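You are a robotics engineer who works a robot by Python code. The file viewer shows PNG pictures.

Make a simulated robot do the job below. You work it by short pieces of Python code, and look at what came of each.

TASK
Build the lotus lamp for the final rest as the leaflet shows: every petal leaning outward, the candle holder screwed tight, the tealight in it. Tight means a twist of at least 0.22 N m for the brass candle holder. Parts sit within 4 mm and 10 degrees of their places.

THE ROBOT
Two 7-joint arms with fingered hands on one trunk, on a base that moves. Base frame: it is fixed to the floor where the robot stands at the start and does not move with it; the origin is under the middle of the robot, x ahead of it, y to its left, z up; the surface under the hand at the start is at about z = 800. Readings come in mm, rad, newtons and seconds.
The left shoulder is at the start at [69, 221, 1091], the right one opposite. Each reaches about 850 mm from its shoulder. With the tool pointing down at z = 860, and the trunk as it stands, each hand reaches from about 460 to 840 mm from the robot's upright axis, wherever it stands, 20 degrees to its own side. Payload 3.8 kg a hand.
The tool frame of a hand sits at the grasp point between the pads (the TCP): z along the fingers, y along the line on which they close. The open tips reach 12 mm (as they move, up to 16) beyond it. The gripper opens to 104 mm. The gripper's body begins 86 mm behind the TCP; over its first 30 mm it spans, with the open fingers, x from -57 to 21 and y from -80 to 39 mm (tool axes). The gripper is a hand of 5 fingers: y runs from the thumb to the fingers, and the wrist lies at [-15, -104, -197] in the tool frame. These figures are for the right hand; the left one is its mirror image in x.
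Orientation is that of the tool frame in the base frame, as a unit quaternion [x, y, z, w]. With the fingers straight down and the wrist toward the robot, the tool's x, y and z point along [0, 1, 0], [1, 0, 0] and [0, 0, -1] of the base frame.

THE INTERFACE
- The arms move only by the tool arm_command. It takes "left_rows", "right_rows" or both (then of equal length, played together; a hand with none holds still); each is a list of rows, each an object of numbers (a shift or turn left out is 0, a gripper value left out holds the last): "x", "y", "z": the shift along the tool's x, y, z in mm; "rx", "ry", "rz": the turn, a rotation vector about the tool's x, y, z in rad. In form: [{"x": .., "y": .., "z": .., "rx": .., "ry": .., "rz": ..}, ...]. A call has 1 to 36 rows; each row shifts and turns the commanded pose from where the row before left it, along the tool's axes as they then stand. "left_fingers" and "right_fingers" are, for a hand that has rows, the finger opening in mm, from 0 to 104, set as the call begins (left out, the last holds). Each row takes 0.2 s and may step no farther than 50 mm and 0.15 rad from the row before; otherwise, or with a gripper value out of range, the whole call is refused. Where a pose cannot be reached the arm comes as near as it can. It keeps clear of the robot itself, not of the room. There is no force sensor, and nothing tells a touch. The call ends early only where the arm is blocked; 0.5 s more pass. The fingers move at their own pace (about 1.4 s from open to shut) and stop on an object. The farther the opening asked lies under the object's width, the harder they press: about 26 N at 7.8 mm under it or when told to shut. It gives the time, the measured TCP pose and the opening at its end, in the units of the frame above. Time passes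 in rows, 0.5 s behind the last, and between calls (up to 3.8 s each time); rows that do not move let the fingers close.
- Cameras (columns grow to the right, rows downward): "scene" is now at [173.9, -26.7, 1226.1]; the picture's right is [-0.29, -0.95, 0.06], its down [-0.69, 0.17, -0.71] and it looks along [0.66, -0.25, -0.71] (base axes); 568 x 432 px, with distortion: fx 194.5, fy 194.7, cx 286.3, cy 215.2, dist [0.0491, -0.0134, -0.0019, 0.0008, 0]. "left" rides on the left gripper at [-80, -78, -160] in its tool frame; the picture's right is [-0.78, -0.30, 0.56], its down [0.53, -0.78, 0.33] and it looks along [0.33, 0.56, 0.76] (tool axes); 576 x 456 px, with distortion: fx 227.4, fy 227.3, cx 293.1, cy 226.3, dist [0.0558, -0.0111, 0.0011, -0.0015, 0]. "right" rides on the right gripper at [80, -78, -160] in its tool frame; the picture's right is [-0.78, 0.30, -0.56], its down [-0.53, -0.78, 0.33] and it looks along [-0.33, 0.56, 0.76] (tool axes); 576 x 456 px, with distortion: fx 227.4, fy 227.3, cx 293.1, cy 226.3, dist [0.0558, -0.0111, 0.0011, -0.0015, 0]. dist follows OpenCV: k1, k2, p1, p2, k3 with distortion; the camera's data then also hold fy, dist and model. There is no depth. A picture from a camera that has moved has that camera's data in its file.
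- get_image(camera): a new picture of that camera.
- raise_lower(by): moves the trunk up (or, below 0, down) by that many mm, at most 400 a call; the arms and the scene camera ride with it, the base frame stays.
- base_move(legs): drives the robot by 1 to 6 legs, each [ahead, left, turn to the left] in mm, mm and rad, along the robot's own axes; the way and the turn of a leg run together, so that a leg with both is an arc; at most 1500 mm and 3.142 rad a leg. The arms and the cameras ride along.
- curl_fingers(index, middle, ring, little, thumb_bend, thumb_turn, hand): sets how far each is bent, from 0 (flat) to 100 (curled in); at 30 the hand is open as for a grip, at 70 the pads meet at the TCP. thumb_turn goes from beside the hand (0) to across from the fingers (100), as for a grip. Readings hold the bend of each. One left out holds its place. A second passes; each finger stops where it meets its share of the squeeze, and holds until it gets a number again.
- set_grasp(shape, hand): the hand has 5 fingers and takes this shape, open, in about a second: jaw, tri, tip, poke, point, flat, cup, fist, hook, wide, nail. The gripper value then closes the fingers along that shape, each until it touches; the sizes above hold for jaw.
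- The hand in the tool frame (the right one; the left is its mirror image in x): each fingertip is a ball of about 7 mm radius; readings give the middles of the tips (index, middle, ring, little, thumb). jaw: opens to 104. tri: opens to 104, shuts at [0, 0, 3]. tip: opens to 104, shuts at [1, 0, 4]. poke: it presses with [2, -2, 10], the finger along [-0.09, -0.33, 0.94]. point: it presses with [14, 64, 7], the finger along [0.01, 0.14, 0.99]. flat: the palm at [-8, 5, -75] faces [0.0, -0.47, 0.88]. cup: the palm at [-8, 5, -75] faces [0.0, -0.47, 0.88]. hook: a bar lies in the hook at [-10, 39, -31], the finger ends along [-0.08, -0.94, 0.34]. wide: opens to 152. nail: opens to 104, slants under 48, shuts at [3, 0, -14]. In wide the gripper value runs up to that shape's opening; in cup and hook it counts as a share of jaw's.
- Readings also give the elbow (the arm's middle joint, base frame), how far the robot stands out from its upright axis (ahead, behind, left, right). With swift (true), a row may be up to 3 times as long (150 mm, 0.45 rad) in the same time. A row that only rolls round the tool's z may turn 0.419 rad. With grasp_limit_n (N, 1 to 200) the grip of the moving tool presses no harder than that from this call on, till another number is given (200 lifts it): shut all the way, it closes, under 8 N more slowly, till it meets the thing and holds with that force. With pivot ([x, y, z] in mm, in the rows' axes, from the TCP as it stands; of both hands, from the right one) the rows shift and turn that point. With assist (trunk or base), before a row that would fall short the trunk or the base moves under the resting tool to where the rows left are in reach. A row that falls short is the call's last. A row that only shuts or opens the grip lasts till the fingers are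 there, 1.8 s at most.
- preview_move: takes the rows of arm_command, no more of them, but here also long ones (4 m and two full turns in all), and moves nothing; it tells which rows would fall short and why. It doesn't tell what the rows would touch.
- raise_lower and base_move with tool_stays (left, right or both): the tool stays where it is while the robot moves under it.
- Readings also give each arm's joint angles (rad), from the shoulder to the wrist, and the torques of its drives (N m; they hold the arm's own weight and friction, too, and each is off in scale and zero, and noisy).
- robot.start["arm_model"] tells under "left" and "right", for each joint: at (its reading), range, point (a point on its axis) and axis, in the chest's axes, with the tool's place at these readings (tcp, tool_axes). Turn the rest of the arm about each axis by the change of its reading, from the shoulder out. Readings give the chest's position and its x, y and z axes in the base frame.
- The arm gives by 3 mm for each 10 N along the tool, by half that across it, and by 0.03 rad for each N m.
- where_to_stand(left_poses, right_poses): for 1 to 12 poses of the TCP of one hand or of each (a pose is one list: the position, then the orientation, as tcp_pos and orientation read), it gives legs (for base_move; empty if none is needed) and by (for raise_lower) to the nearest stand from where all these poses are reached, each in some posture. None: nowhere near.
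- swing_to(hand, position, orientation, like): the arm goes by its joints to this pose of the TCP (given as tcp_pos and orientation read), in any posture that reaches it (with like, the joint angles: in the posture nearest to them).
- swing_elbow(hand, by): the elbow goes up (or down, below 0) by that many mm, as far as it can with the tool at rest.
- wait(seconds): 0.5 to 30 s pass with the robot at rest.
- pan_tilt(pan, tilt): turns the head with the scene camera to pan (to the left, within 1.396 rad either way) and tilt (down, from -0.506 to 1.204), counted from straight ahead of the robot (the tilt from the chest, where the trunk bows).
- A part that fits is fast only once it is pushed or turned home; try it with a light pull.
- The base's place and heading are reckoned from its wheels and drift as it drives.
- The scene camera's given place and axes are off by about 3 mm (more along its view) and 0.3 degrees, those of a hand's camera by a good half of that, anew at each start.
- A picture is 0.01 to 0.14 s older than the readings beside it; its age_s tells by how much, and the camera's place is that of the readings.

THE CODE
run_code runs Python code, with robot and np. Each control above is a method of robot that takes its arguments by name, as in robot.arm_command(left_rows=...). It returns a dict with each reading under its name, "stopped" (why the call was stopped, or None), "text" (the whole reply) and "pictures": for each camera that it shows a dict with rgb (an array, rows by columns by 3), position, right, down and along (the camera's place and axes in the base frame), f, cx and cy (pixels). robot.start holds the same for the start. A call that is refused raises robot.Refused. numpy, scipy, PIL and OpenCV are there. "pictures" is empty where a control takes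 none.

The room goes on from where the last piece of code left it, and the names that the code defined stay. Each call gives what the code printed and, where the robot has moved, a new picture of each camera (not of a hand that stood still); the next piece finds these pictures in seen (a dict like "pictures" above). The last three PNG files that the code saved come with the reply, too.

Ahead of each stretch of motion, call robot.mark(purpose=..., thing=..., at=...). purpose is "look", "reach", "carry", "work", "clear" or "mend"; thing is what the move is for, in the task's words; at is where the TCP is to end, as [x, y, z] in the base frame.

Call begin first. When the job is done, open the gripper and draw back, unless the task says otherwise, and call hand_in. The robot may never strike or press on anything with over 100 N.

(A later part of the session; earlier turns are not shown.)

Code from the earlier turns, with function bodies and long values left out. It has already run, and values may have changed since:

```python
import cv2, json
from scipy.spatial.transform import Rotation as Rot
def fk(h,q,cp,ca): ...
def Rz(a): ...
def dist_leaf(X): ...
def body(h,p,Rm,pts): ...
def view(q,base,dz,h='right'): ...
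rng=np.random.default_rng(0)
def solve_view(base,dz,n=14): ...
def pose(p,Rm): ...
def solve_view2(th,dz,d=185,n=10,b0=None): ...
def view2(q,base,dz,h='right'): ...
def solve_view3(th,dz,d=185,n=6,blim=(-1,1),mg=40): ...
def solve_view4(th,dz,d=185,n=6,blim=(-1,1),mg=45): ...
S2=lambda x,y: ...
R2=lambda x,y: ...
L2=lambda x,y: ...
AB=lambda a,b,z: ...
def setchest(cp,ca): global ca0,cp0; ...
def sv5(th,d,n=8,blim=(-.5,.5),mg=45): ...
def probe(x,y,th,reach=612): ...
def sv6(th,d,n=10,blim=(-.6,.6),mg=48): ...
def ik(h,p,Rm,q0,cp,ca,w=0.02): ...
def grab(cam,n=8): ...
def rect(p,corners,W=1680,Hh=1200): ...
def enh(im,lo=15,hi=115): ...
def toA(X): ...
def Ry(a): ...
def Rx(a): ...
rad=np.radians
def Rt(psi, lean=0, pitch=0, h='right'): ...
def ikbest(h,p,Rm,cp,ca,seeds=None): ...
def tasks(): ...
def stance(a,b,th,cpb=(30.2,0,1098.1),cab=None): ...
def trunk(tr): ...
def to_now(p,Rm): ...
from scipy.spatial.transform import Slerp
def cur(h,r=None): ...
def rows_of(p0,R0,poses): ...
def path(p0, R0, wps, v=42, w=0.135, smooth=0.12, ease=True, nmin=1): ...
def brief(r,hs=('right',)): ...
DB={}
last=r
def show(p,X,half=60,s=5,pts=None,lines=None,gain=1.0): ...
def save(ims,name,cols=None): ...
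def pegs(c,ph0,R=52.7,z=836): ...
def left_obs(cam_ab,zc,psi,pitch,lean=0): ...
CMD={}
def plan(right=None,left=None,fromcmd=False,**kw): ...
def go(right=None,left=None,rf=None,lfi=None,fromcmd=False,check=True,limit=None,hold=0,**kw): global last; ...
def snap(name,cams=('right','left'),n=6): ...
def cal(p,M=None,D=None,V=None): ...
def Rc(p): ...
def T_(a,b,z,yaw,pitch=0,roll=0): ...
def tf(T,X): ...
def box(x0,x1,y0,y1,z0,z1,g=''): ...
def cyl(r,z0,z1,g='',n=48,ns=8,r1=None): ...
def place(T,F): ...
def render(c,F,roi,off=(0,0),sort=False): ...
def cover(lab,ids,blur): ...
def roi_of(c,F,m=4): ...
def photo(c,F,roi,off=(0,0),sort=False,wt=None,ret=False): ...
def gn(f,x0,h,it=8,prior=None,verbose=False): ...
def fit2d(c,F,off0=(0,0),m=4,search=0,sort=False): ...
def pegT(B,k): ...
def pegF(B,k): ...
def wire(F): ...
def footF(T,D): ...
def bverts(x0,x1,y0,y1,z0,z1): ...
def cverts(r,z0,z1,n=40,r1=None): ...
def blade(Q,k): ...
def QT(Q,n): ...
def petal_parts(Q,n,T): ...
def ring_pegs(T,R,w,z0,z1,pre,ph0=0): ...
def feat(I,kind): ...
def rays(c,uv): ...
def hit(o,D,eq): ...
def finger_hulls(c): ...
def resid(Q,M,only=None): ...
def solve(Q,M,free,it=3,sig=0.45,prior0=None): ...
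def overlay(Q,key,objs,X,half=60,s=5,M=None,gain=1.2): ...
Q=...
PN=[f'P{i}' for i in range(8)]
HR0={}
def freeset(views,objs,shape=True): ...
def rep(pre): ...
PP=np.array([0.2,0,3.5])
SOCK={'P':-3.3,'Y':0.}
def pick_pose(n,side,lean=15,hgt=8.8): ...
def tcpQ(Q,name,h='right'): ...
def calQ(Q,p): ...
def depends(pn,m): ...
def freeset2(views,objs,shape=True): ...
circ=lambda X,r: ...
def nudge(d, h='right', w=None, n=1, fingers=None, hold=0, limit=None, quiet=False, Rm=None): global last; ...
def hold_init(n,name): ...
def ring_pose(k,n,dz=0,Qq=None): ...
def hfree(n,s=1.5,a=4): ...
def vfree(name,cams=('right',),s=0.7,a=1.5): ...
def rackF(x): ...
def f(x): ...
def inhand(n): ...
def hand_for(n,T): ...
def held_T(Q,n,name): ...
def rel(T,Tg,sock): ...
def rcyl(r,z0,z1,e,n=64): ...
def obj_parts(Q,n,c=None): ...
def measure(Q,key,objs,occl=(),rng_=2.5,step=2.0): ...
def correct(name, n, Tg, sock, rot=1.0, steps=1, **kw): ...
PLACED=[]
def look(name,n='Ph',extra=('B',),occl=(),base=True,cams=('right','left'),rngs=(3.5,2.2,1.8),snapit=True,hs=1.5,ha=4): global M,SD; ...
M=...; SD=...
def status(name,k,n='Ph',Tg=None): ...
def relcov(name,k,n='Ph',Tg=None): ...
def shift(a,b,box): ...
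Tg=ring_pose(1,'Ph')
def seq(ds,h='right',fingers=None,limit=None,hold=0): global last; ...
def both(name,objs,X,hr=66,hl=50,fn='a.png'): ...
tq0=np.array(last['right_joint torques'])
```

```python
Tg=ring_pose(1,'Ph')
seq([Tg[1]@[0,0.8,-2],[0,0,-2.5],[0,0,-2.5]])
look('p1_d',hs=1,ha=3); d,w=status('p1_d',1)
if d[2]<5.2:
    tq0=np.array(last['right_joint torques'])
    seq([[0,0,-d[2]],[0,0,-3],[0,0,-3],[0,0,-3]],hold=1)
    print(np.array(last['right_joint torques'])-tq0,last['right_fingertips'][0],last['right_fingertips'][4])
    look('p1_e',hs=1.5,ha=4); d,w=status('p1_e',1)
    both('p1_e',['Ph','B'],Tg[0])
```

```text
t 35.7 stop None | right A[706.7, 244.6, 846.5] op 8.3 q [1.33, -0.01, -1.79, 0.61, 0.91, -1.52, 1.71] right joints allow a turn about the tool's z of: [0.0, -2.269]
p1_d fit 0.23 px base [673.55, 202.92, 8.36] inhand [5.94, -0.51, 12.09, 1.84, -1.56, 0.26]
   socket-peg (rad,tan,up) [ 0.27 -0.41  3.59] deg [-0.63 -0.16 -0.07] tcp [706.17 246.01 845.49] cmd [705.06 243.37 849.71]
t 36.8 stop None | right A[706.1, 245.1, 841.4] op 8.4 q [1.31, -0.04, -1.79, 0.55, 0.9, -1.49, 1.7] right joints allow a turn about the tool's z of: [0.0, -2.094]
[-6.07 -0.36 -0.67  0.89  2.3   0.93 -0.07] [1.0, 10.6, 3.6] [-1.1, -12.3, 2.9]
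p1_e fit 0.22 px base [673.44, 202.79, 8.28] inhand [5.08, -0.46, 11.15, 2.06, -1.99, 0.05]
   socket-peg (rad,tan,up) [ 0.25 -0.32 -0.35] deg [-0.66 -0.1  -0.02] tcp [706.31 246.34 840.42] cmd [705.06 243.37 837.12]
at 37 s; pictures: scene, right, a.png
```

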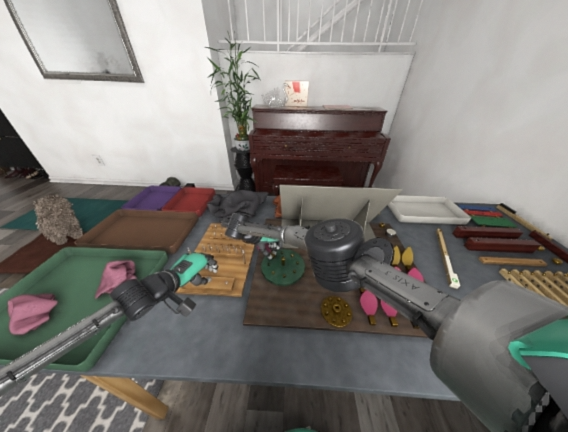

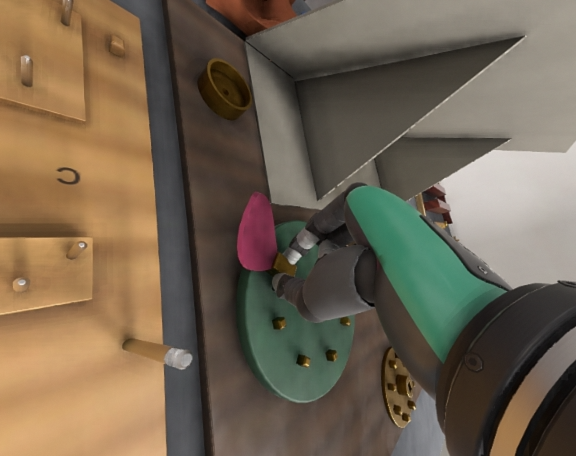

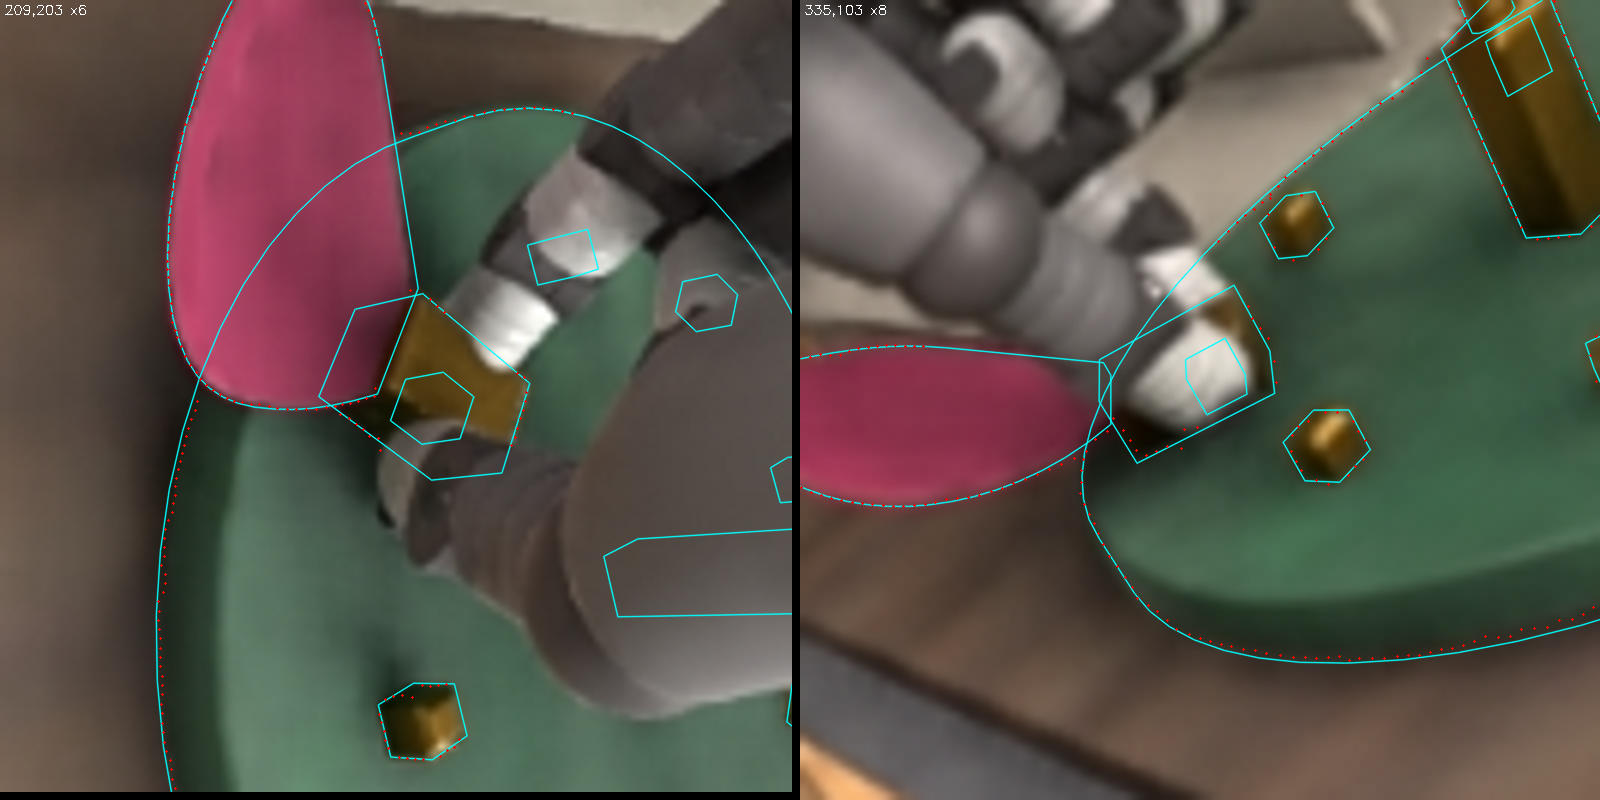

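```python
def jac(h,L):
    q=np.array(L[h+'_joint angles']); cp_=np.array(L['chest position']); ca_=L['chest axes']; p,Rm,_=fk(h,q,cp_,ca_); J=np.zeros((6,7))
    for i in range(7):
        q2=q.copy(); q2[i]+=1e-4; p2,R2_,_=fk(h,q2,cp_,ca_); J[:3,i]=(p2-p)/1e-4/1000; J[3:,i]=Rot.from_matrix(R2_@Rm.T).as_rotvec()/1e-4
    return J
def force(tq0,h='right',L=None):
    L=L or last; J=jac(h,L)[:3]; dt=np.array(L[h+'_joint torques'])-tq0
    return toA(np.linalg.solve(J@J.T+0.002*np.eye(3),J@dt)).round(1)
print(force(tq0))
seq([[0,0,-3],[0,0,-4]],hold=1); print('F',force(tq0))
look('p1_f',hs=1.5,ha=4); d,w=status('p1_f',1)
seq([[0,0,7],[0,0,7.5],[0,0,4.5]]); print('F',force(tq0))
look('p1_g',hs=1.5,ha=4); d,w=status('p1_g',1)
both('p1_g',['Ph','B'],Tg[0],80,100)
```

```text
[ -0.8   0.8 -10.5]
t 37.7 stop None | right A[707.3, 246.0, 840.3] op 8.6 q [1.29, -0.04, -1.69, 0.55, 0.8, -1.51, 1.69] right joints allow a turn about the tool's z of: [0.0, -2.094]
F [ -0.3  -0.7 -19. ]
p1_f fit 0.25 px base [673.28, 202.17, 8.39] inhand [4.24, -0.28, 9.95, 2.24, -2.12, -0.34]
   socket-peg (rad,tan,up) [ 0.26 -0.11 -0.41] deg [-0.47 -0.1   0.31] tcp [706.07 246.44 838.99] cmd [705.06 243.37 830.12]
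t 38.7 stop None | right A[705.4, 245.7, 844.0] op 8.1 q [1.3, 0.01, -1.68, 0.63, 0.8, -1.54, 1.7] right joints allow a turn about the tool's z of: [0.0, -2.269]
F [-3.3 -1.7  1.9]
p1_g fit 0.26 px base [673.55, 202.31, 8.3] inhand [5.35, -0.3, 11.57, 1.89, -0.63, 0.1]
   socket-peg (rad,tan,up) [ 0.28 -0.14  2.69] deg [-0.52 -1.38  0.11] tcp [706.09 245.95 844.01] cmd [705.06 243.37 849.12]
at 39 s; pictures: scene, right, a.png
```

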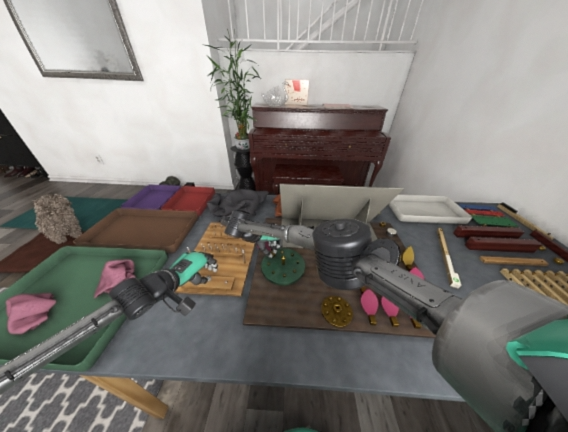

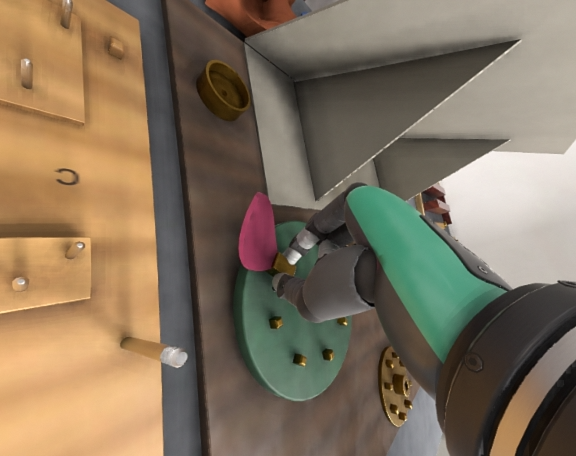

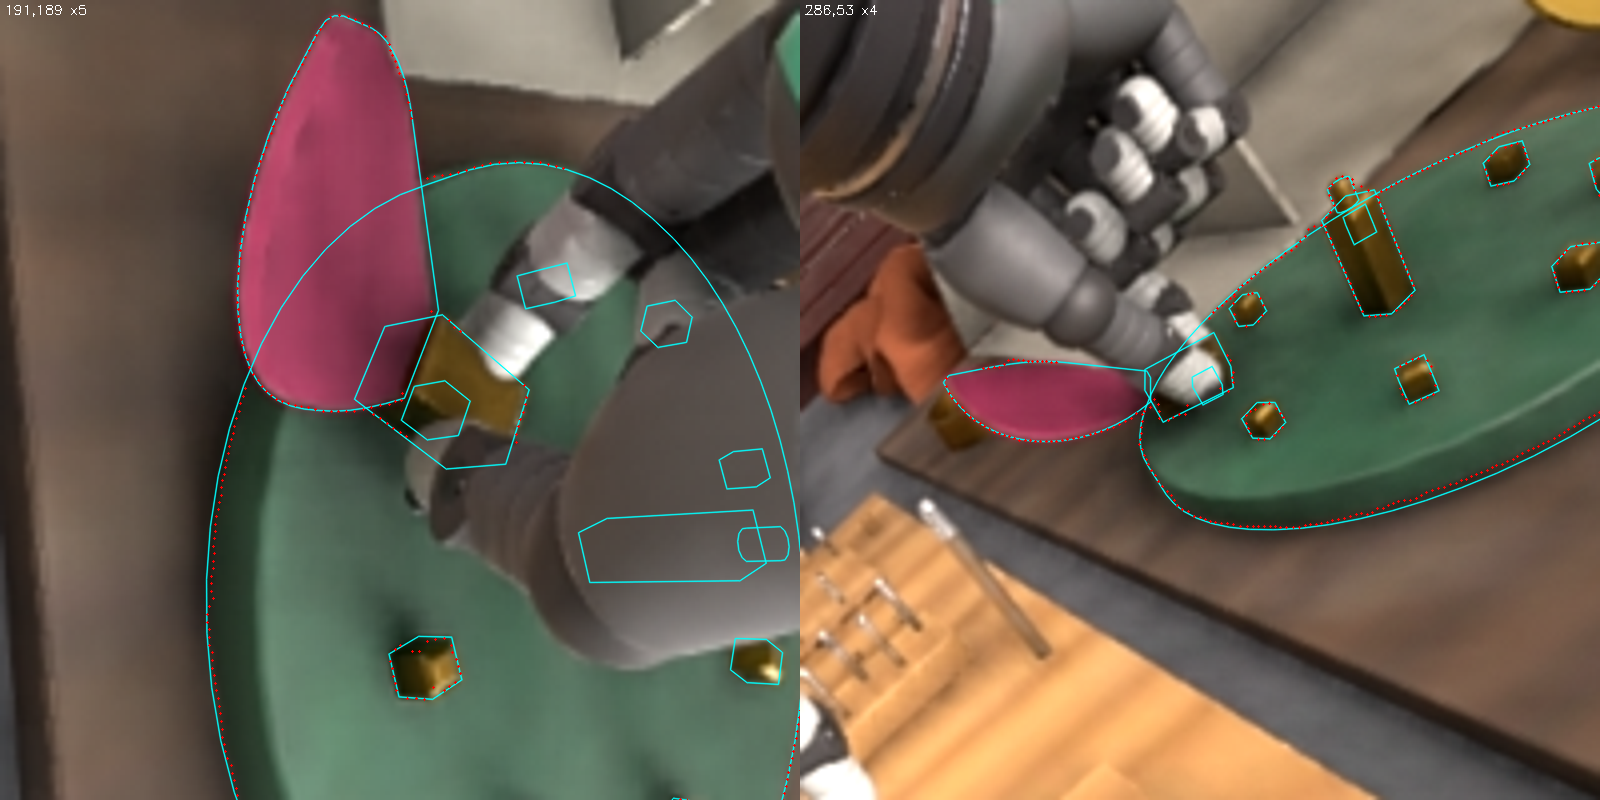

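```python
def tiltfit(name,k,n='Ph',extra=('B',)):
    Qt=dict(Q); Qt.update({'B.z':Q['zb'],'B.pitch':0.,'B.roll':0.}); Q0=dict(Qt)
    F=vfree(name,('right','left'),0.7,1.5); F.update(hfree(n,1.5,4)); F.update({'B.a':1.0,'B.b':1.0,'B.yaw':0.5,'B.z':3,'B.pitch':3,'B.roll':3})
    for rg in (3,2,2):
        M=sum([measure(Qt,(name,c),list(extra)+[n],rng_=rg,step=1.5) for c in ('right','left')],[]); e,SD=solve(Qt,M,F,prior0={k_:Q0[k_] for k_ in F if k_[0]!='v'})
    d,w=rel(held_T(Qt,n,name) if 0 else (lambda t,Rm:(t+Rm@np.array([Qt[n+'.hx'],Qt[n+'.hy'],Qt[n+'.hz']]),Rm@Rot.from_rotvec(rad([Qt[n+'.rx'],Qt[n+'.ry'],Qt[n+'.rz']])).as_matrix()@HR0[n]))(*tcpQ(Qt,name)),ring_pose(k,n,0,Qt),SOCK[n[0]])
    Tg=ring_pose(k,n); tl=np.degrees(Tg[1].T@QT(Qt,'B')[1][:,2])
    print(name,'e %.2f'%e,'base dz %.2f'%(Qt['B.z']-Q['zb']),'tilt(rad,tan)',tl[:2].round(2),'rel',d.round(2),w.round(2)); return d
for nm in ['p1_d','p1_f','p1_p','p1_p2','p1_g']: tiltfit(nm,1)
```

```text
p1_d e 0.22 base dz 0.13 tilt(rad,tan) [ 0.25 -0.06] rel [ 0.27 -0.34  3.96] [-0.73 -0.27 -0.13]
p1_f e 0.24 base dz 0.67 tilt(rad,tan) [ 0.2  -0.08] rel [ 0.19 -0.16 -0.28] [-0.61 -0.28  0.37]
p1_p e 0.23 base dz -0.36 tilt(rad,tan) [ 0.18 -0.  ] rel [ 0.41 -0.32  0.76] [-0.59 -0.41  0.08]
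p1_p2 e 0.23 base dz -0.56 tilt(rad,tan) [0.18 0.01] rel [ 0.38 -0.26  3.83] [-0.14 -1.06 -0.01]
p1_g e 0.24 base dz 1.08 tilt(rad,tan) [ 0.18 -0.17] rel [ 0.18 -0.1   2.71] [-0.68 -1.54  0.09]
at 39 s; pictures: none, as the robot has not moved
```

```python
seq([[0,0,3.5],[0,0,3.5],[0,0,0],[0,0,-3],[0,0,-3],[0,0,-3],[0,0,-4],[0,0,-4],[0,0,-4]]); print('F',force(tq0))
look('p1_k',hs=1.5,ha=4); d,w=status('p1_k',1)
```

```text
t 40.9 stop None | right A[706.7, 245.7, 840.4] op 8.3 q [1.28, -0.03, -1.67, 0.56, 0.78, -1.52, 1.69] right joints allow a turn about the tool's z of: [0.0, -2.094]
F [ -1.8   0.6 -13.1]
p1_k fit 0.22 px base [673.17, 202.2, 8.34] inhand [4.4, -0.38, 10.35, 2.12, -1.94, -1.07]
   socket-peg (rad,tan,up) [ 0.19  0.44 -0.43] deg [-0.48 -0.09  1.14] tcp [705.52 246.67 839.41] cmd [705.06 243.37 835.12]
at 41 s; pictures: scene, right
```

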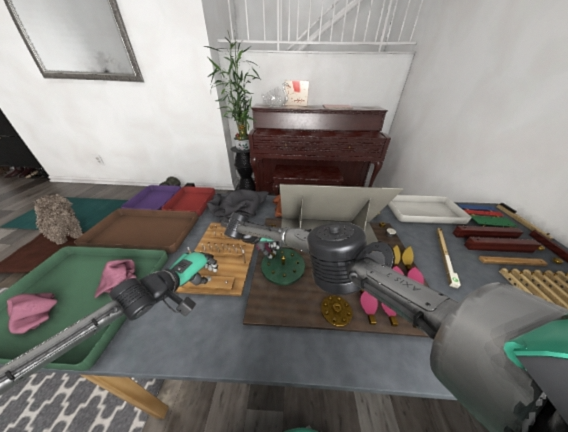

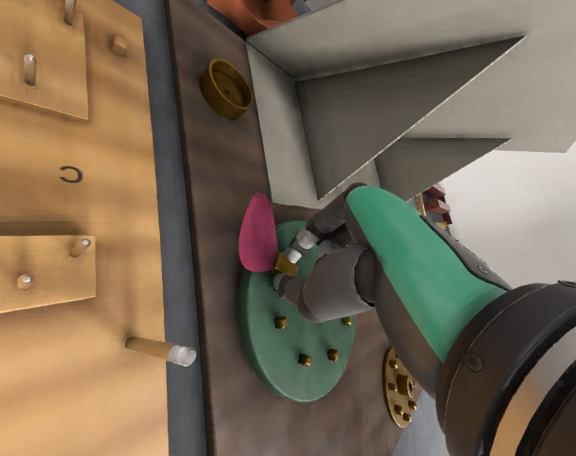

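```python
import re
seq([[0,0,7]])
def sync(h='right',verbose=True):
    p0,R0=CMD[h]; tp=np.array(last[h+'_fingertips']); A_=[];B_=[]
    for d in [(0,0,0),(0,0,150),(-200,0,100),(0,-300,100),(-150,-300,50),(-100,-150,250),(-150,100,200)]:
        d=AB(*d)+rng.uniform(0,1,3); t=robot.preview_move(**{h+'_rows':rows_of(p0,R0,[(p0+d,R0)])})['text']
        m=re.search(h+r' fingertips at the last pose.*?: (\[\[.*?\]\])',t); B_.append(np.array(json.loads(m.group(1)))); A_.append(p0+d+tp@R0.T)
    A_=np.vstack(A_);B_=np.vstack(B_); ca_,cb=A_.mean(0),B_.mean(0); Re=Rot.align_vectors(B_-cb,A_-ca_)[0].as_matrix()
    res=(A_-ca_)@Re.T+cb-B_; pn=Re@(p0-ca_)+cb
    if verbose: print('sync',h,toA(pn-p0).round(2),np.degrees(Rot.from_matrix(Re).as_rotvec()).round(2),'res',res.std().round(2))
    return pn,Re@R0,res.std()
pn,Rn,rs=sync()
```

```text
t 41.4 stop None | right A[705.3, 245.1, 841.6] op 7.9 q [1.29, -0.01, -1.67, 0.61, 0.78, -1.54, 1.7] right joints allow a turn about the tool's z of: [0.0, -2.094]
sync right [ 0.9   1.08 -2.73] [-0.17 -0.01  0.01] res 0.5
at 41 s; pictures: scene
```

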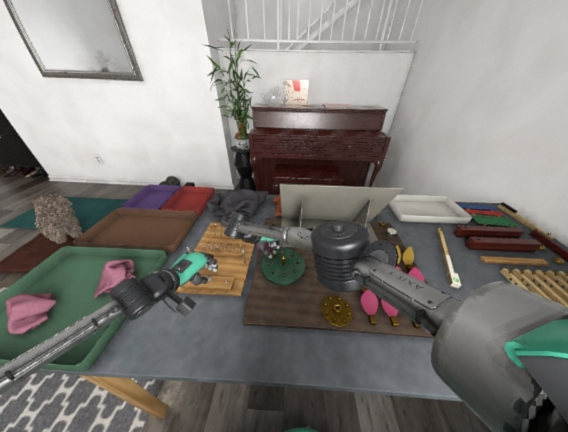

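```python
CMD['right']=(pn,Rn)
def seat(n,k):  # model of a petal that sits on the lamp
    Q[n+'.T']=lambda Qq,k=k: ring_pose(k,n,-0.2,Qq); PLACED.append(n)
seat('Ps1',1); ONRACK=[n for n in PN if n!='P3']
HP=np.array([[-15,-104,-197],[-15,-70,-150],[-15,-30,-100],[80,-78,-160],[45,-90,-185],[-30,15,-60],[0,-35,-50],[0,0,0]],float); HRr=np.array([50,45,45,36,25,40,18,16.])
def hpts(h,p,Rm): return p+(HP*([1,1,1] if h=='right' else [-1,1,1]))@Rm.T
def clear(PS,verbose=False):
    cp=np.array(last['chest position']);ca=np.array(last['chest axes']); out={}
    seg=lambda a,b,n:a+(b-a)*np.linspace(0,1,n)[:,None]
    n=len(next(iter(PS.values()))); q={h:np.array(last[h+'_joint angles']) for h in('right','left')}; dl=1e9; dh=1e9
    for i in range(n):
        X={}
        for h in('right','left'):
            p,Rm=PS[h][i] if h in PS else cur(h)
            if h in PS and i%2==0: q[h],_=ik(h,p,Rm,q[h],cp,ca)
            pts=fk(h,q[h],cp,ca)[2]; X[h]=np.vstack([hpts(h,p,Rm),seg(pts[3],pts[5],6)])
            rr=np.r_[HRr,[50]*6]
            if h in PS: dl=min(dl,(dist_leaf(X[h])-rr).min())
        dh=min(dh,(np.linalg.norm(X['right'][:,None]-X['left'][None],axis=2)-rr[:,None]-rr[None]).min())
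    return round(dl),round(dh)
def go2(right=None,left=None,rf=None,lfi=None,pre=0,hold=0,limit=None,dry=False,minclear=15,**kw):
    global last
    A,PS=plan(right,left,True,**kw)
    for k in A: A[k]=[{}]*pre+A[k]+[{}]*hold
    n=len(next(iter(A.values()))); cl=clear(PS)
    if n<=36: t=robot.preview_move(**A)['text']
    else: 
        idx=np.unique(np.linspace(0,len(next(iter(PS.values())))-1,30).round().astype(int)); t=robot.preview_move(**{h+'_rows':rows_of(*CMD[h],[PS[h][i] for i in idx]) for h in PS})['text']
    okk='every row is in reach' in t; print('rows',n,'clear leaflet/other hand',cl,'' if okk else t.split('\n')[0])
    if dry: return PS
    if not okk or min(cl)<minclear: raise RuntimeError('path refused by my check')
    for i in range(0,n,36):
        B={k:v[i:i+36] for k,v in A.items()}
        if rf is not None and right: B['right_fingers']=rf
        if lfi is not None and left: B['left_fingers']=lfi
        if limit is not None: B['grasp_limit_n']=limit
        last=robot.arm_command(**B)
        if last['stopped']: break
    for h in PS: CMD[h]=PS[h][-1]
    brief(last,tuple(PS))
    for h in PS: print('   err',h,toA(cur(h)[0]-CMD[h][0]).round(1))
    if last['stopped']: raise RuntimeError('stopped')
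def brief(r,hs=('right',)):
    s=f"t {r['clock']}"+(f" STOP {r['stopped']}" if r['stopped'] else '')
    for h in hs:
        p,Rm=cur(h,r); s+=f" | {h} A{toA(p).round(1).tolist()} op {r[h+'_opening']} q {np.round(r[h+'_joint angles'],2).tolist()}"
    ex=[l for l in r['text'].split('\n') if not l.startswith(('clock','left_','right_','trunk tr','robot x','stands','chest','head')) and 'joints allow' not in l]
    print(s,*ex)
def psi_of(Rm): y=toA(Rm[:,1]); return np.degrees(np.arctan2(y[1],y[0]))
def yawmix(R0,R1,dpsi,t):
    # blend from R0 to R1, turning by about dpsi degrees round the vertical
    R1b=Rz(-rad(dpsi))@R1; return Rz(rad(dpsi)*t)@Slerp([0,1],Rot.from_matrix([R0,R1b]))(t).as_matrix()
def transit(p0,R0,p1,R1,up0=45,up1=35,zt=935,bow=(0,0),dpsi=None,t0=0.0,t1=1.0):
    dpsi=psi_of(R1)-psi_of(R0) if dpsi is None else dpsi
    a=p0+[0,0,up0]; b=p1+[0,0,up1]; W=[(a,R0)]
    for t in (0.15,0.32,0.5,0.68,0.85):
        p=a+(b-a)*t+AB(*bow,0)*4*t*(1-t); p[2]=max(p[2],zt); W.append((p,yawmix(R0,R1,dpsi,float(np.clip((t-t0)/(t1-t0),0,1)))))
    return W+[(b,R1),(p1,R1)]
def to_pick(n,side,dry=False,**kw):
    p1,R1=pick_pose(n,side); p1=p1+[0,0,6]
    if not dry: robot.mark(purpose="reach",thing="pink petal",at=(p1-[0,0,6]).tolist())
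    return go2(transit(*CMD['right'],p1,R1,**kw),rf=31,pre=1,dry=dry)
PS=to_pick('P2',-1,dry=True)
```

```text
rows 21 clear leaflet/other hand (113, 81)
at 41 s; pictures: scene
```

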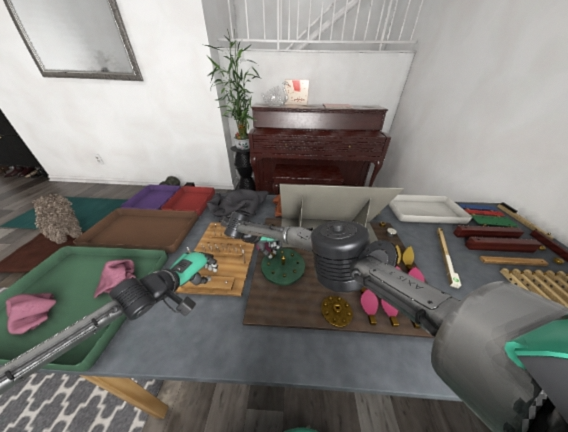

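```python
def pinch_err(name,n,hgt=8.8):
    global M,SD
    snap(name,('right',)); F=vfree(name,('right',),1.5,3.0)
    F.update({n+'.a':.3,n+'.b':.3,n+'.yaw':.5})
    for rg in (4,2.5,2):
        M=measure(Q,(name,'right'),ONRACK,rng_=rg,step=2.5); e,SD=solve(Q,M,F)
    t,Rm=tcpQ(Q,name); T=QT(Q,n); d=T[1].T@(t+Rm@PP-T[0])-[SOCK[n[0]],0,hgt]
    print(name,'fit %.2f'%e,'pinch off by',d.round(2),'v',[round(Q[f'v.{name}.right.{i}'],1) for i in range(6)]); return T[1]@d
to_pick('P2',-1,up1=55)
dd=pinch_err('p2_a','P2')
snap('p2_a',('left',))
save([overlay(Q,('p2_a','right'),ONRACK,(270,260),100,4,M),overlay(Q,('p2_a','left'),['B','Ps1'],(400,140),80,5,gain=1.5)],'a.png')
```

```text
rows 22 clear leaflet/other hand (113, 81) 
t 47.6 | right A[498.1, -188.8, 833.0] op 30.1 q [1.66, 2.01, -2.25, 1.83, 2.26, -0.76, -2.04]
   err right [-2.6 -1.5  1.7]
p2_a fit 0.27 pinch off by [-3.63 -0.21  6.62] v [0.1, -0.3, -0.9, 1.5, -0.9, 0.4]
at 48 s; pictures: scene, right, a.png
```

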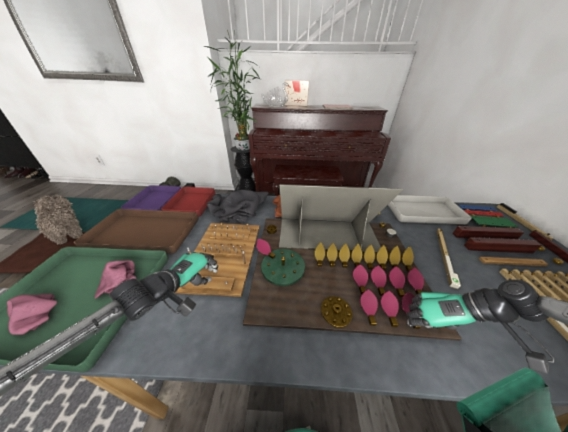

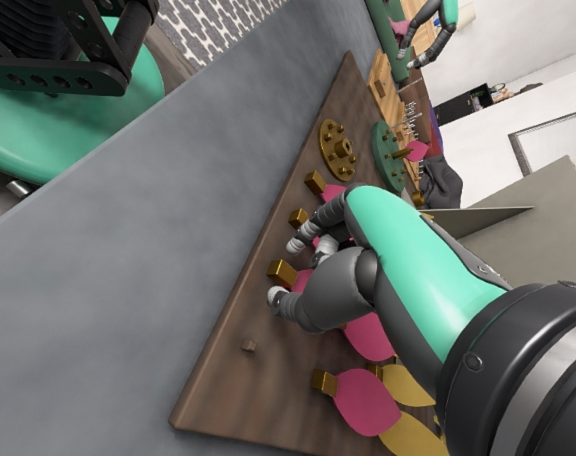

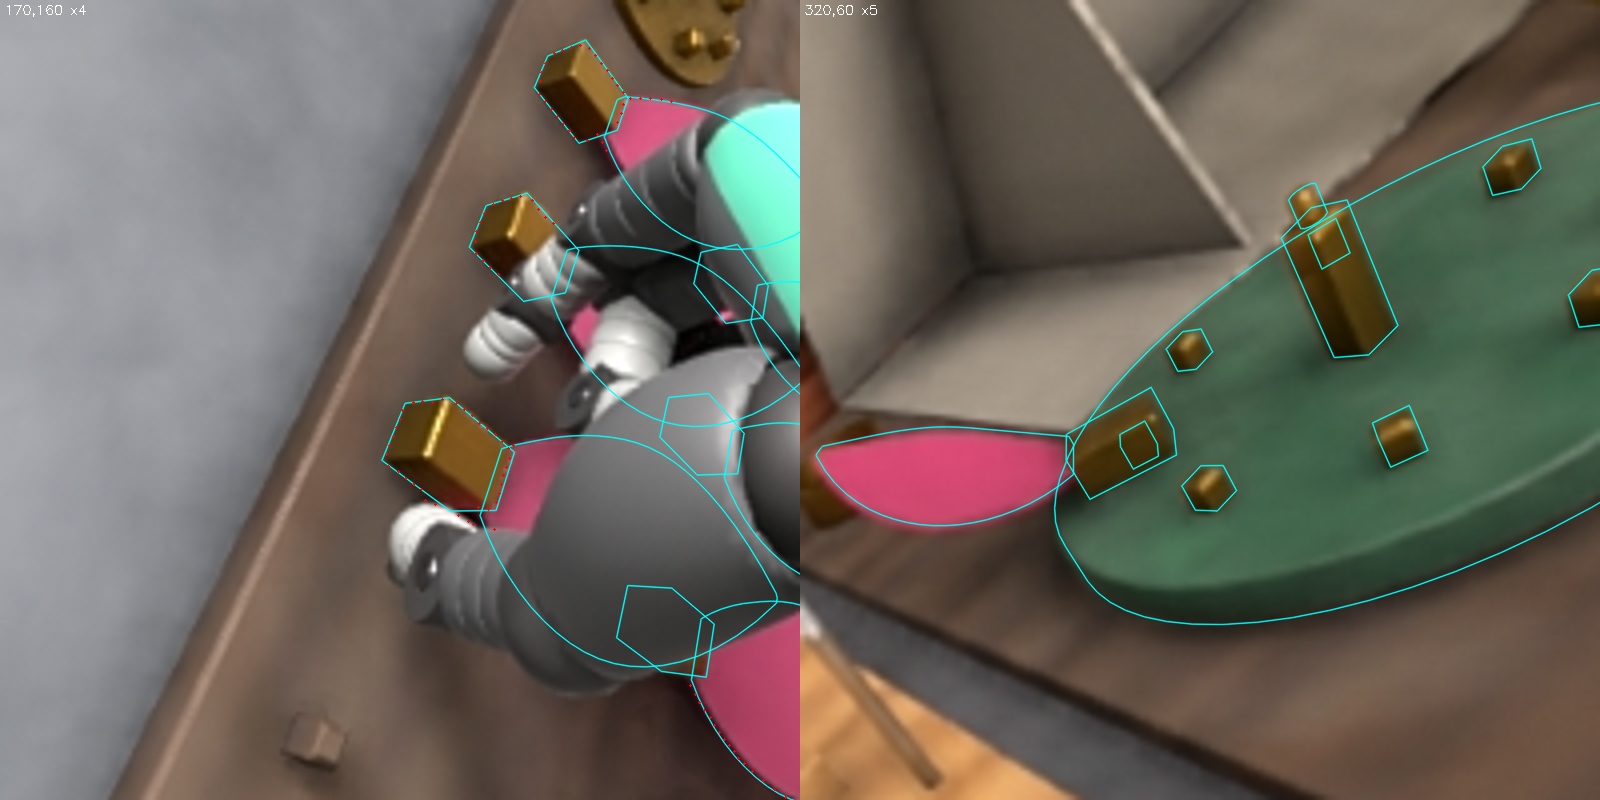

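```python
def grip(name,n,dd):
    nudge(-dd,n=2 if np.linalg.norm(dd)>5 else 1,quiet=True)
    d2=pinch_err(name+'b',n)
    dl=QT(Q,n)[1].T@d2
    if abs(dl[0])>2.2 or abs(dl[1])>2.2 or abs(dl[2])>1.5:
        nudge(-d2,quiet=True); d2=pinch_err(name+'b',n)
    nudge([0,0,0],fingers=0); print('   tips',last['right_fingertips'][0],last['right_fingertips'][4])
    t,Rm=tcpQ(Q,name+'b'); T=QT(Q,n); d=Rm.T@(T[0]-t); HR0['Ph']=Rm.T@T[1]
    Q.update({'Ph.hx':d[0],'Ph.hy':d[1]*0.5,'Ph.hz':d[2]+0.3,'Ph.rx':1.,'Ph.ry':0.,'Ph.rz':0.}); ONRACK.remove(n)
    if not 6<last['right_opening']<13: raise RuntimeError('odd opening')
def to_peg(k,dry=False,**kw):
    p1,R1=hand_for('Ph',ring_pose(k,'Ph',17))
    if not dry: robot.mark(purpose="carry",thing="pink petal",at=(p1-[0,0,17]).tolist())
    W=transit(*CMD['right'],p1,R1,up0=60,up1=45,zt=945,**kw); W=[(CMD['right'][0]+[0,0,18],CMD['right'][1])]+W
    return go2(W,dry=dry)
def lookP(name,k,**kw):
    look(name,extra=['B'],occl=PLACED,**kw); return status(name,k)
grip('p2_','P2',dd)
to_peg(0)
d,w=lookP('p2_h',0,rngs=(4.5,3,2,2))
both('p2_h',['Ph','B'],ring_pose(0,'Ph',15)[0],80,66)
```

```text
p2_b fit 0.28 pinch off by [ 1.93  0.83 -0.47] v [-0.2, -0.3, 0.1, 1.5, -1.3, 1.1]
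t 50.4 | right A[504.4, -186.0, 825.6] op 6.8 q [1.68, 1.98, -2.28, 1.8, 2.28, -0.74, -2.06]
   tips [1.6, 9.5, 3.6] [-0.1, -13.4, 2.7]
rows 16 clear leaflet/other hand (59, 200) 
t 54.0 | right A[726.5, 213.1, 859.7] op 6.6 q [1.36, 0.67, -1.73, 1.1, 2.14, -0.66, -1.37]
   err right [-0.1  2.8  1.9]
p2_h fit 0.18 px base [673.83, 202.46, 8.57] inhand [0.73, -1.61, 11.62, 1.9, 1.17, -3.1]
   socket-peg (rad,tan,up) [-1.84  1.93 16.57] deg [-1.77  1.25  2.69] tcp [725.35 213.83 856.67] cmd [726.59 210.24 857.81]
at 54 s; pictures: scene, right, a.png
```

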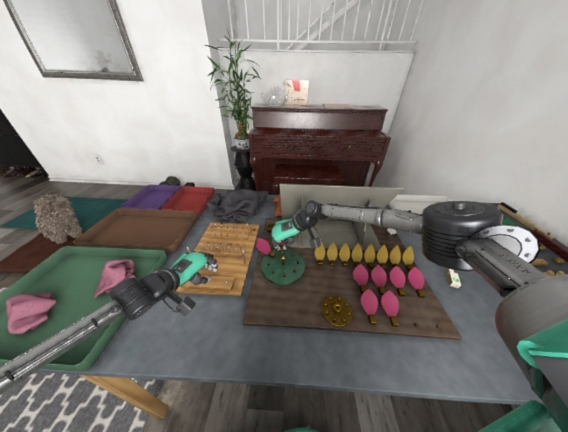

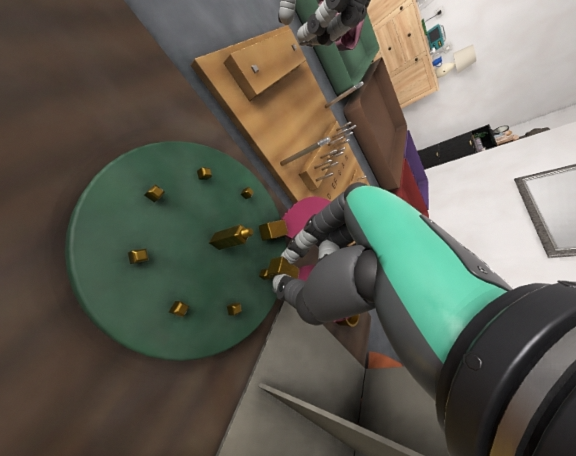

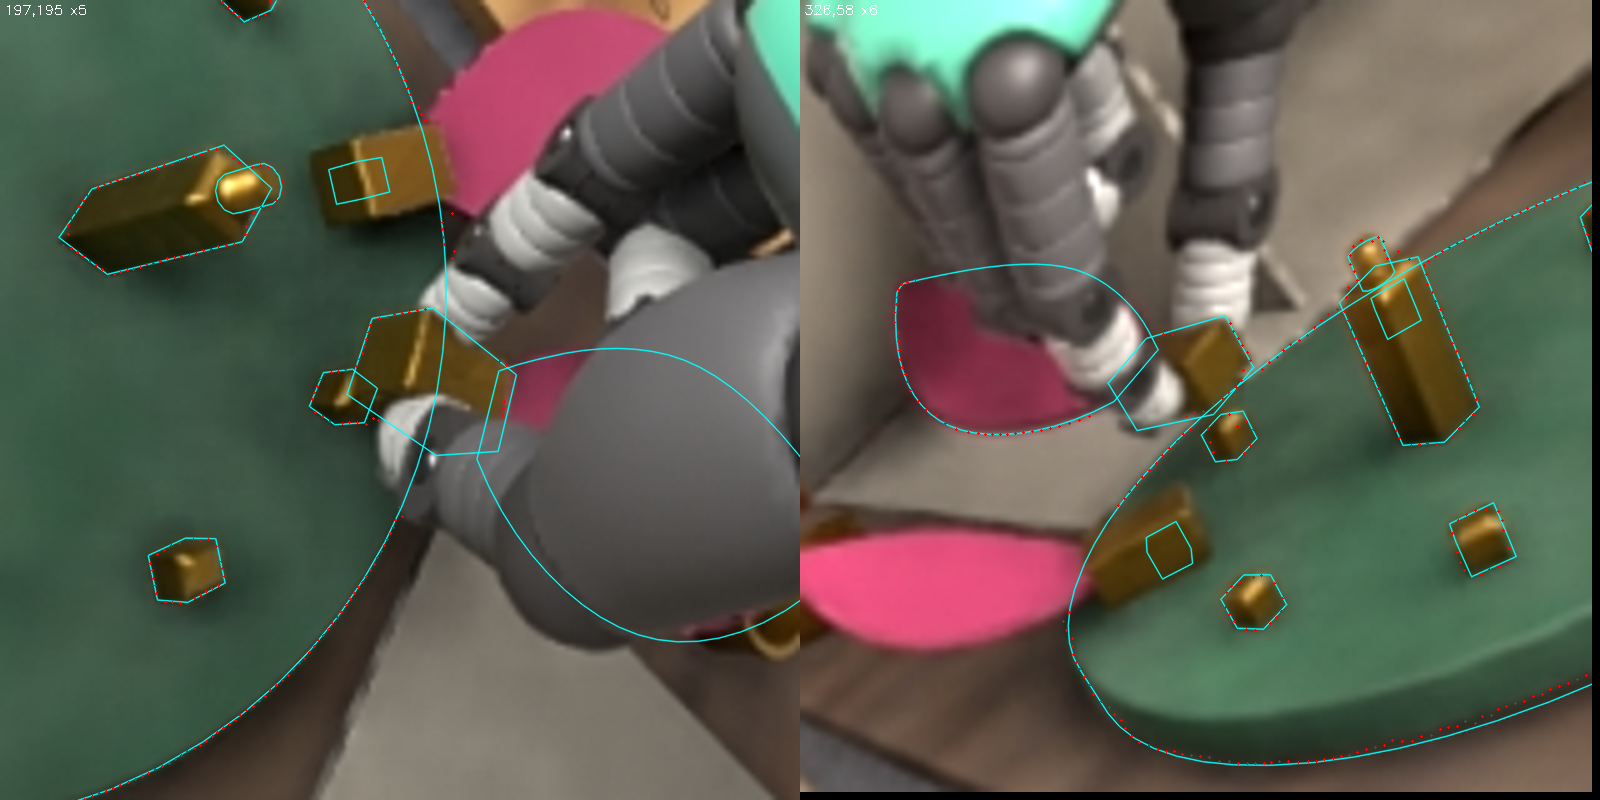

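```python
def align(name,n,Tg,up,gain=0.75,rot=1.0,steps=2):
    s=SOCK[n[0]]; T=held_T(Q,n,name); t,Rm=tcpQ(Q,name); w=rot*Rot.from_matrix(Tg[1]@T[1].T).as_rotvec(); Wm=Rot.from_rotvec(w).as_matrix()
    s0=tf(T,[s,0,0]); d=tf(Tg,[s,0,up])-s0; d[:2]*=gain; t1=s0+d+Wm@(t-s0)
    nudge(t1-t,w=w,n=steps,quiet=True)
def insertP(tag,k,d,name):
    for it in range(3):
        if it>0 and np.hypot(d[0],d[1])<1.15: break
        align(name,'Ph',ring_pose(k,'Ph'),10.0,0.8 if it==0 else 0.65,rot=1 if it==0 else 0); name=f'{tag}_h{it+2}'; d,w=lookP(name,k,hs=.7,ha=2)
    if np.hypot(d[0],d[1])>1.5: raise RuntimeError('not lined up')
    Tg=ring_pose(k,'Ph'); robot.mark(purpose="work",thing="pink petal",at=hand_for('Ph',Tg)[0].tolist())
    tq0=np.array(last['right_joint torques']); dz=d[2]-4.0
    seq([Tg[1]@[-0.6*d[0],-0.6*d[1],-0.25*dz],[0,0,-0.375*dz],[0,0,-0.375*dz]]); print('   F',force(tq0))
    name=tag+'_i'; d,w=lookP(name,k,hs=1,ha=3)
    if d[2]>5.6: raise RuntimeError('not entered')
    seq([[0,0,-d[2]/2],[0,0,-d[2]/2],[0,0,-3],[0,0,-2.5],[0,0,0],[0,0,4.5]]); print('   F',force(tq0))
    name=tag+'_s'; d,w=lookP(name,k,hs=1.5,ha=3)
    if d[2]>0.9 or np.abs(w).max()>4: raise RuntimeError('not seated')
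    seat(f'Ps{k}',k); both(name,['Ph','B'],Tg[0],66,50)
insertP('p2',0,d,'p2_h')
```

```text
p2_h2 fit 0.19 px base [674.21, 202.11, 8.57] inhand [1.95, -1.93, 11.75, 1.7, -0.42, 5.16]
   socket-peg (rad,tan,up) [-1.92  0.19  9.31] deg [ 2.38 -1.45 -8.  ] tcp [726.94 211.18 850.05] cmd [728.16 208.48 851.31]
p2_h3 fit 0.19 px base [674.12, 201.86, 8.58] inhand [1.98, -1.88, 11.76, 2.09, 0.39, 5.61]
   socket-peg (rad,tan,up) [-0.83  0.27  9.68] deg [ 2.07 -0.57 -8.39] tcp [727.95 211.11 850.38] cmd [729.41 208.55 852.  ]
t 56.6 | right A[729.7, 210.0, 849.3] op 6.6 q [1.32, 0.69, -1.71, 1.11, 2.14, -0.6, -1.38]
   F [ 1.  -1.3 -3.6]
p2_i fit 0.18 px base [674.06, 201.6, 8.55] inhand [1.7, -1.75, 11.7, 2.13, 0.64, 3.91]
   socket-peg (rad,tan,up) [ 0.58 -0.16  6.58] deg [ 1.73 -0.44 -6.79] tcp [729.1  210.54 847.14] cmd [729.92 208.46 846.32]
Traceback (most recent call last):
  File "code66", line 20, in <module>
    insertP('p2',0,d,'p2_h')
    ~~~~~~~^^^^^^^^^^^^^^^^^
  File "code66", line 15, in insertP
    if d[2]>5.6: raise RuntimeError('not entered')
                 ^^^^^^^^^^^^^^^^^^^^^^^^^^^^^^^^^
RuntimeError: not entered
at 57 s; pictures: scene, right
```

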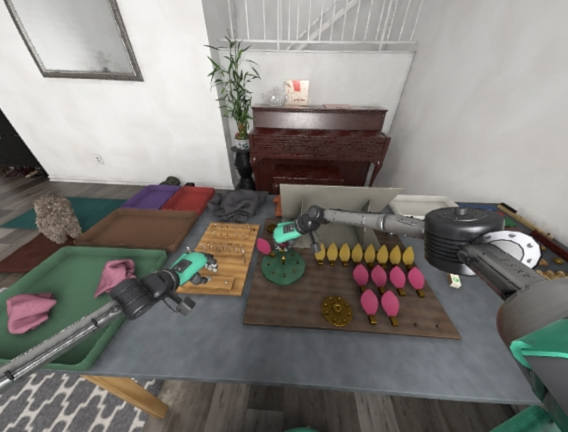

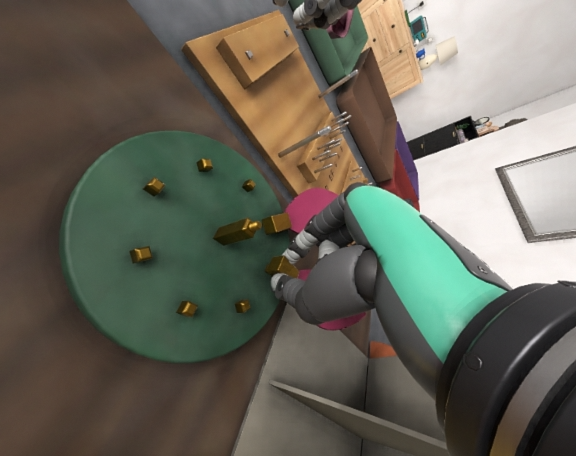

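```python
for nm in ['p2_h','p2_h2','p2_h3','p2_i']: L=DB[nm,'right']['last']; print(nm,L['right_fingertips'],L['right_opening'])
X=ring_pose(0,'Ph',15)[0]
save([show(DB['p2_h','right'],(310,280),66,6,gain=1.3),overlay(Q,('p2_i','right'),['Ph','B'],(310,280),66,6,M),show(DB['p2_h','left'],(385,115),66,6,gain=1.6),overlay(Q,('p2_i','left'),['Ph','B'],(385,115),66,6,M,gain=1.6)],'a.png',2)
```

```text
p2_h [[1.6, 9.5, 3.6], [-7.6, -1.3, -58.9], [-25.8, -4.1, -65.9], [-37.3, -5.1, -69.6], [0.0, -12.2, 2.1]] 6.6
p2_h2 [[1.6, 9.5, 3.6], [-7.6, -1.3, -58.9], [-25.8, -4.1, -65.9], [-37.3, -5.1, -69.6], [2.5, -12.7, 2.0]] 6.6
p2_h3 [[1.6, 9.5, 3.6], [-7.6, -1.3, -58.9], [-25.8, -4.1, -65.9], [-37.3, -5.1, -69.6], [1.7, -13.0, 2.8]] 6.6
p2_i [[1.6, 9.5, 3.6], [-7.6, -1.3, -58.9], [-25.8, -4.1, -65.9], [-37.3, -5.1, -69.6], [1.5, -12.0, 2.4]] 6.6
at 57 s; pictures: a.png
```

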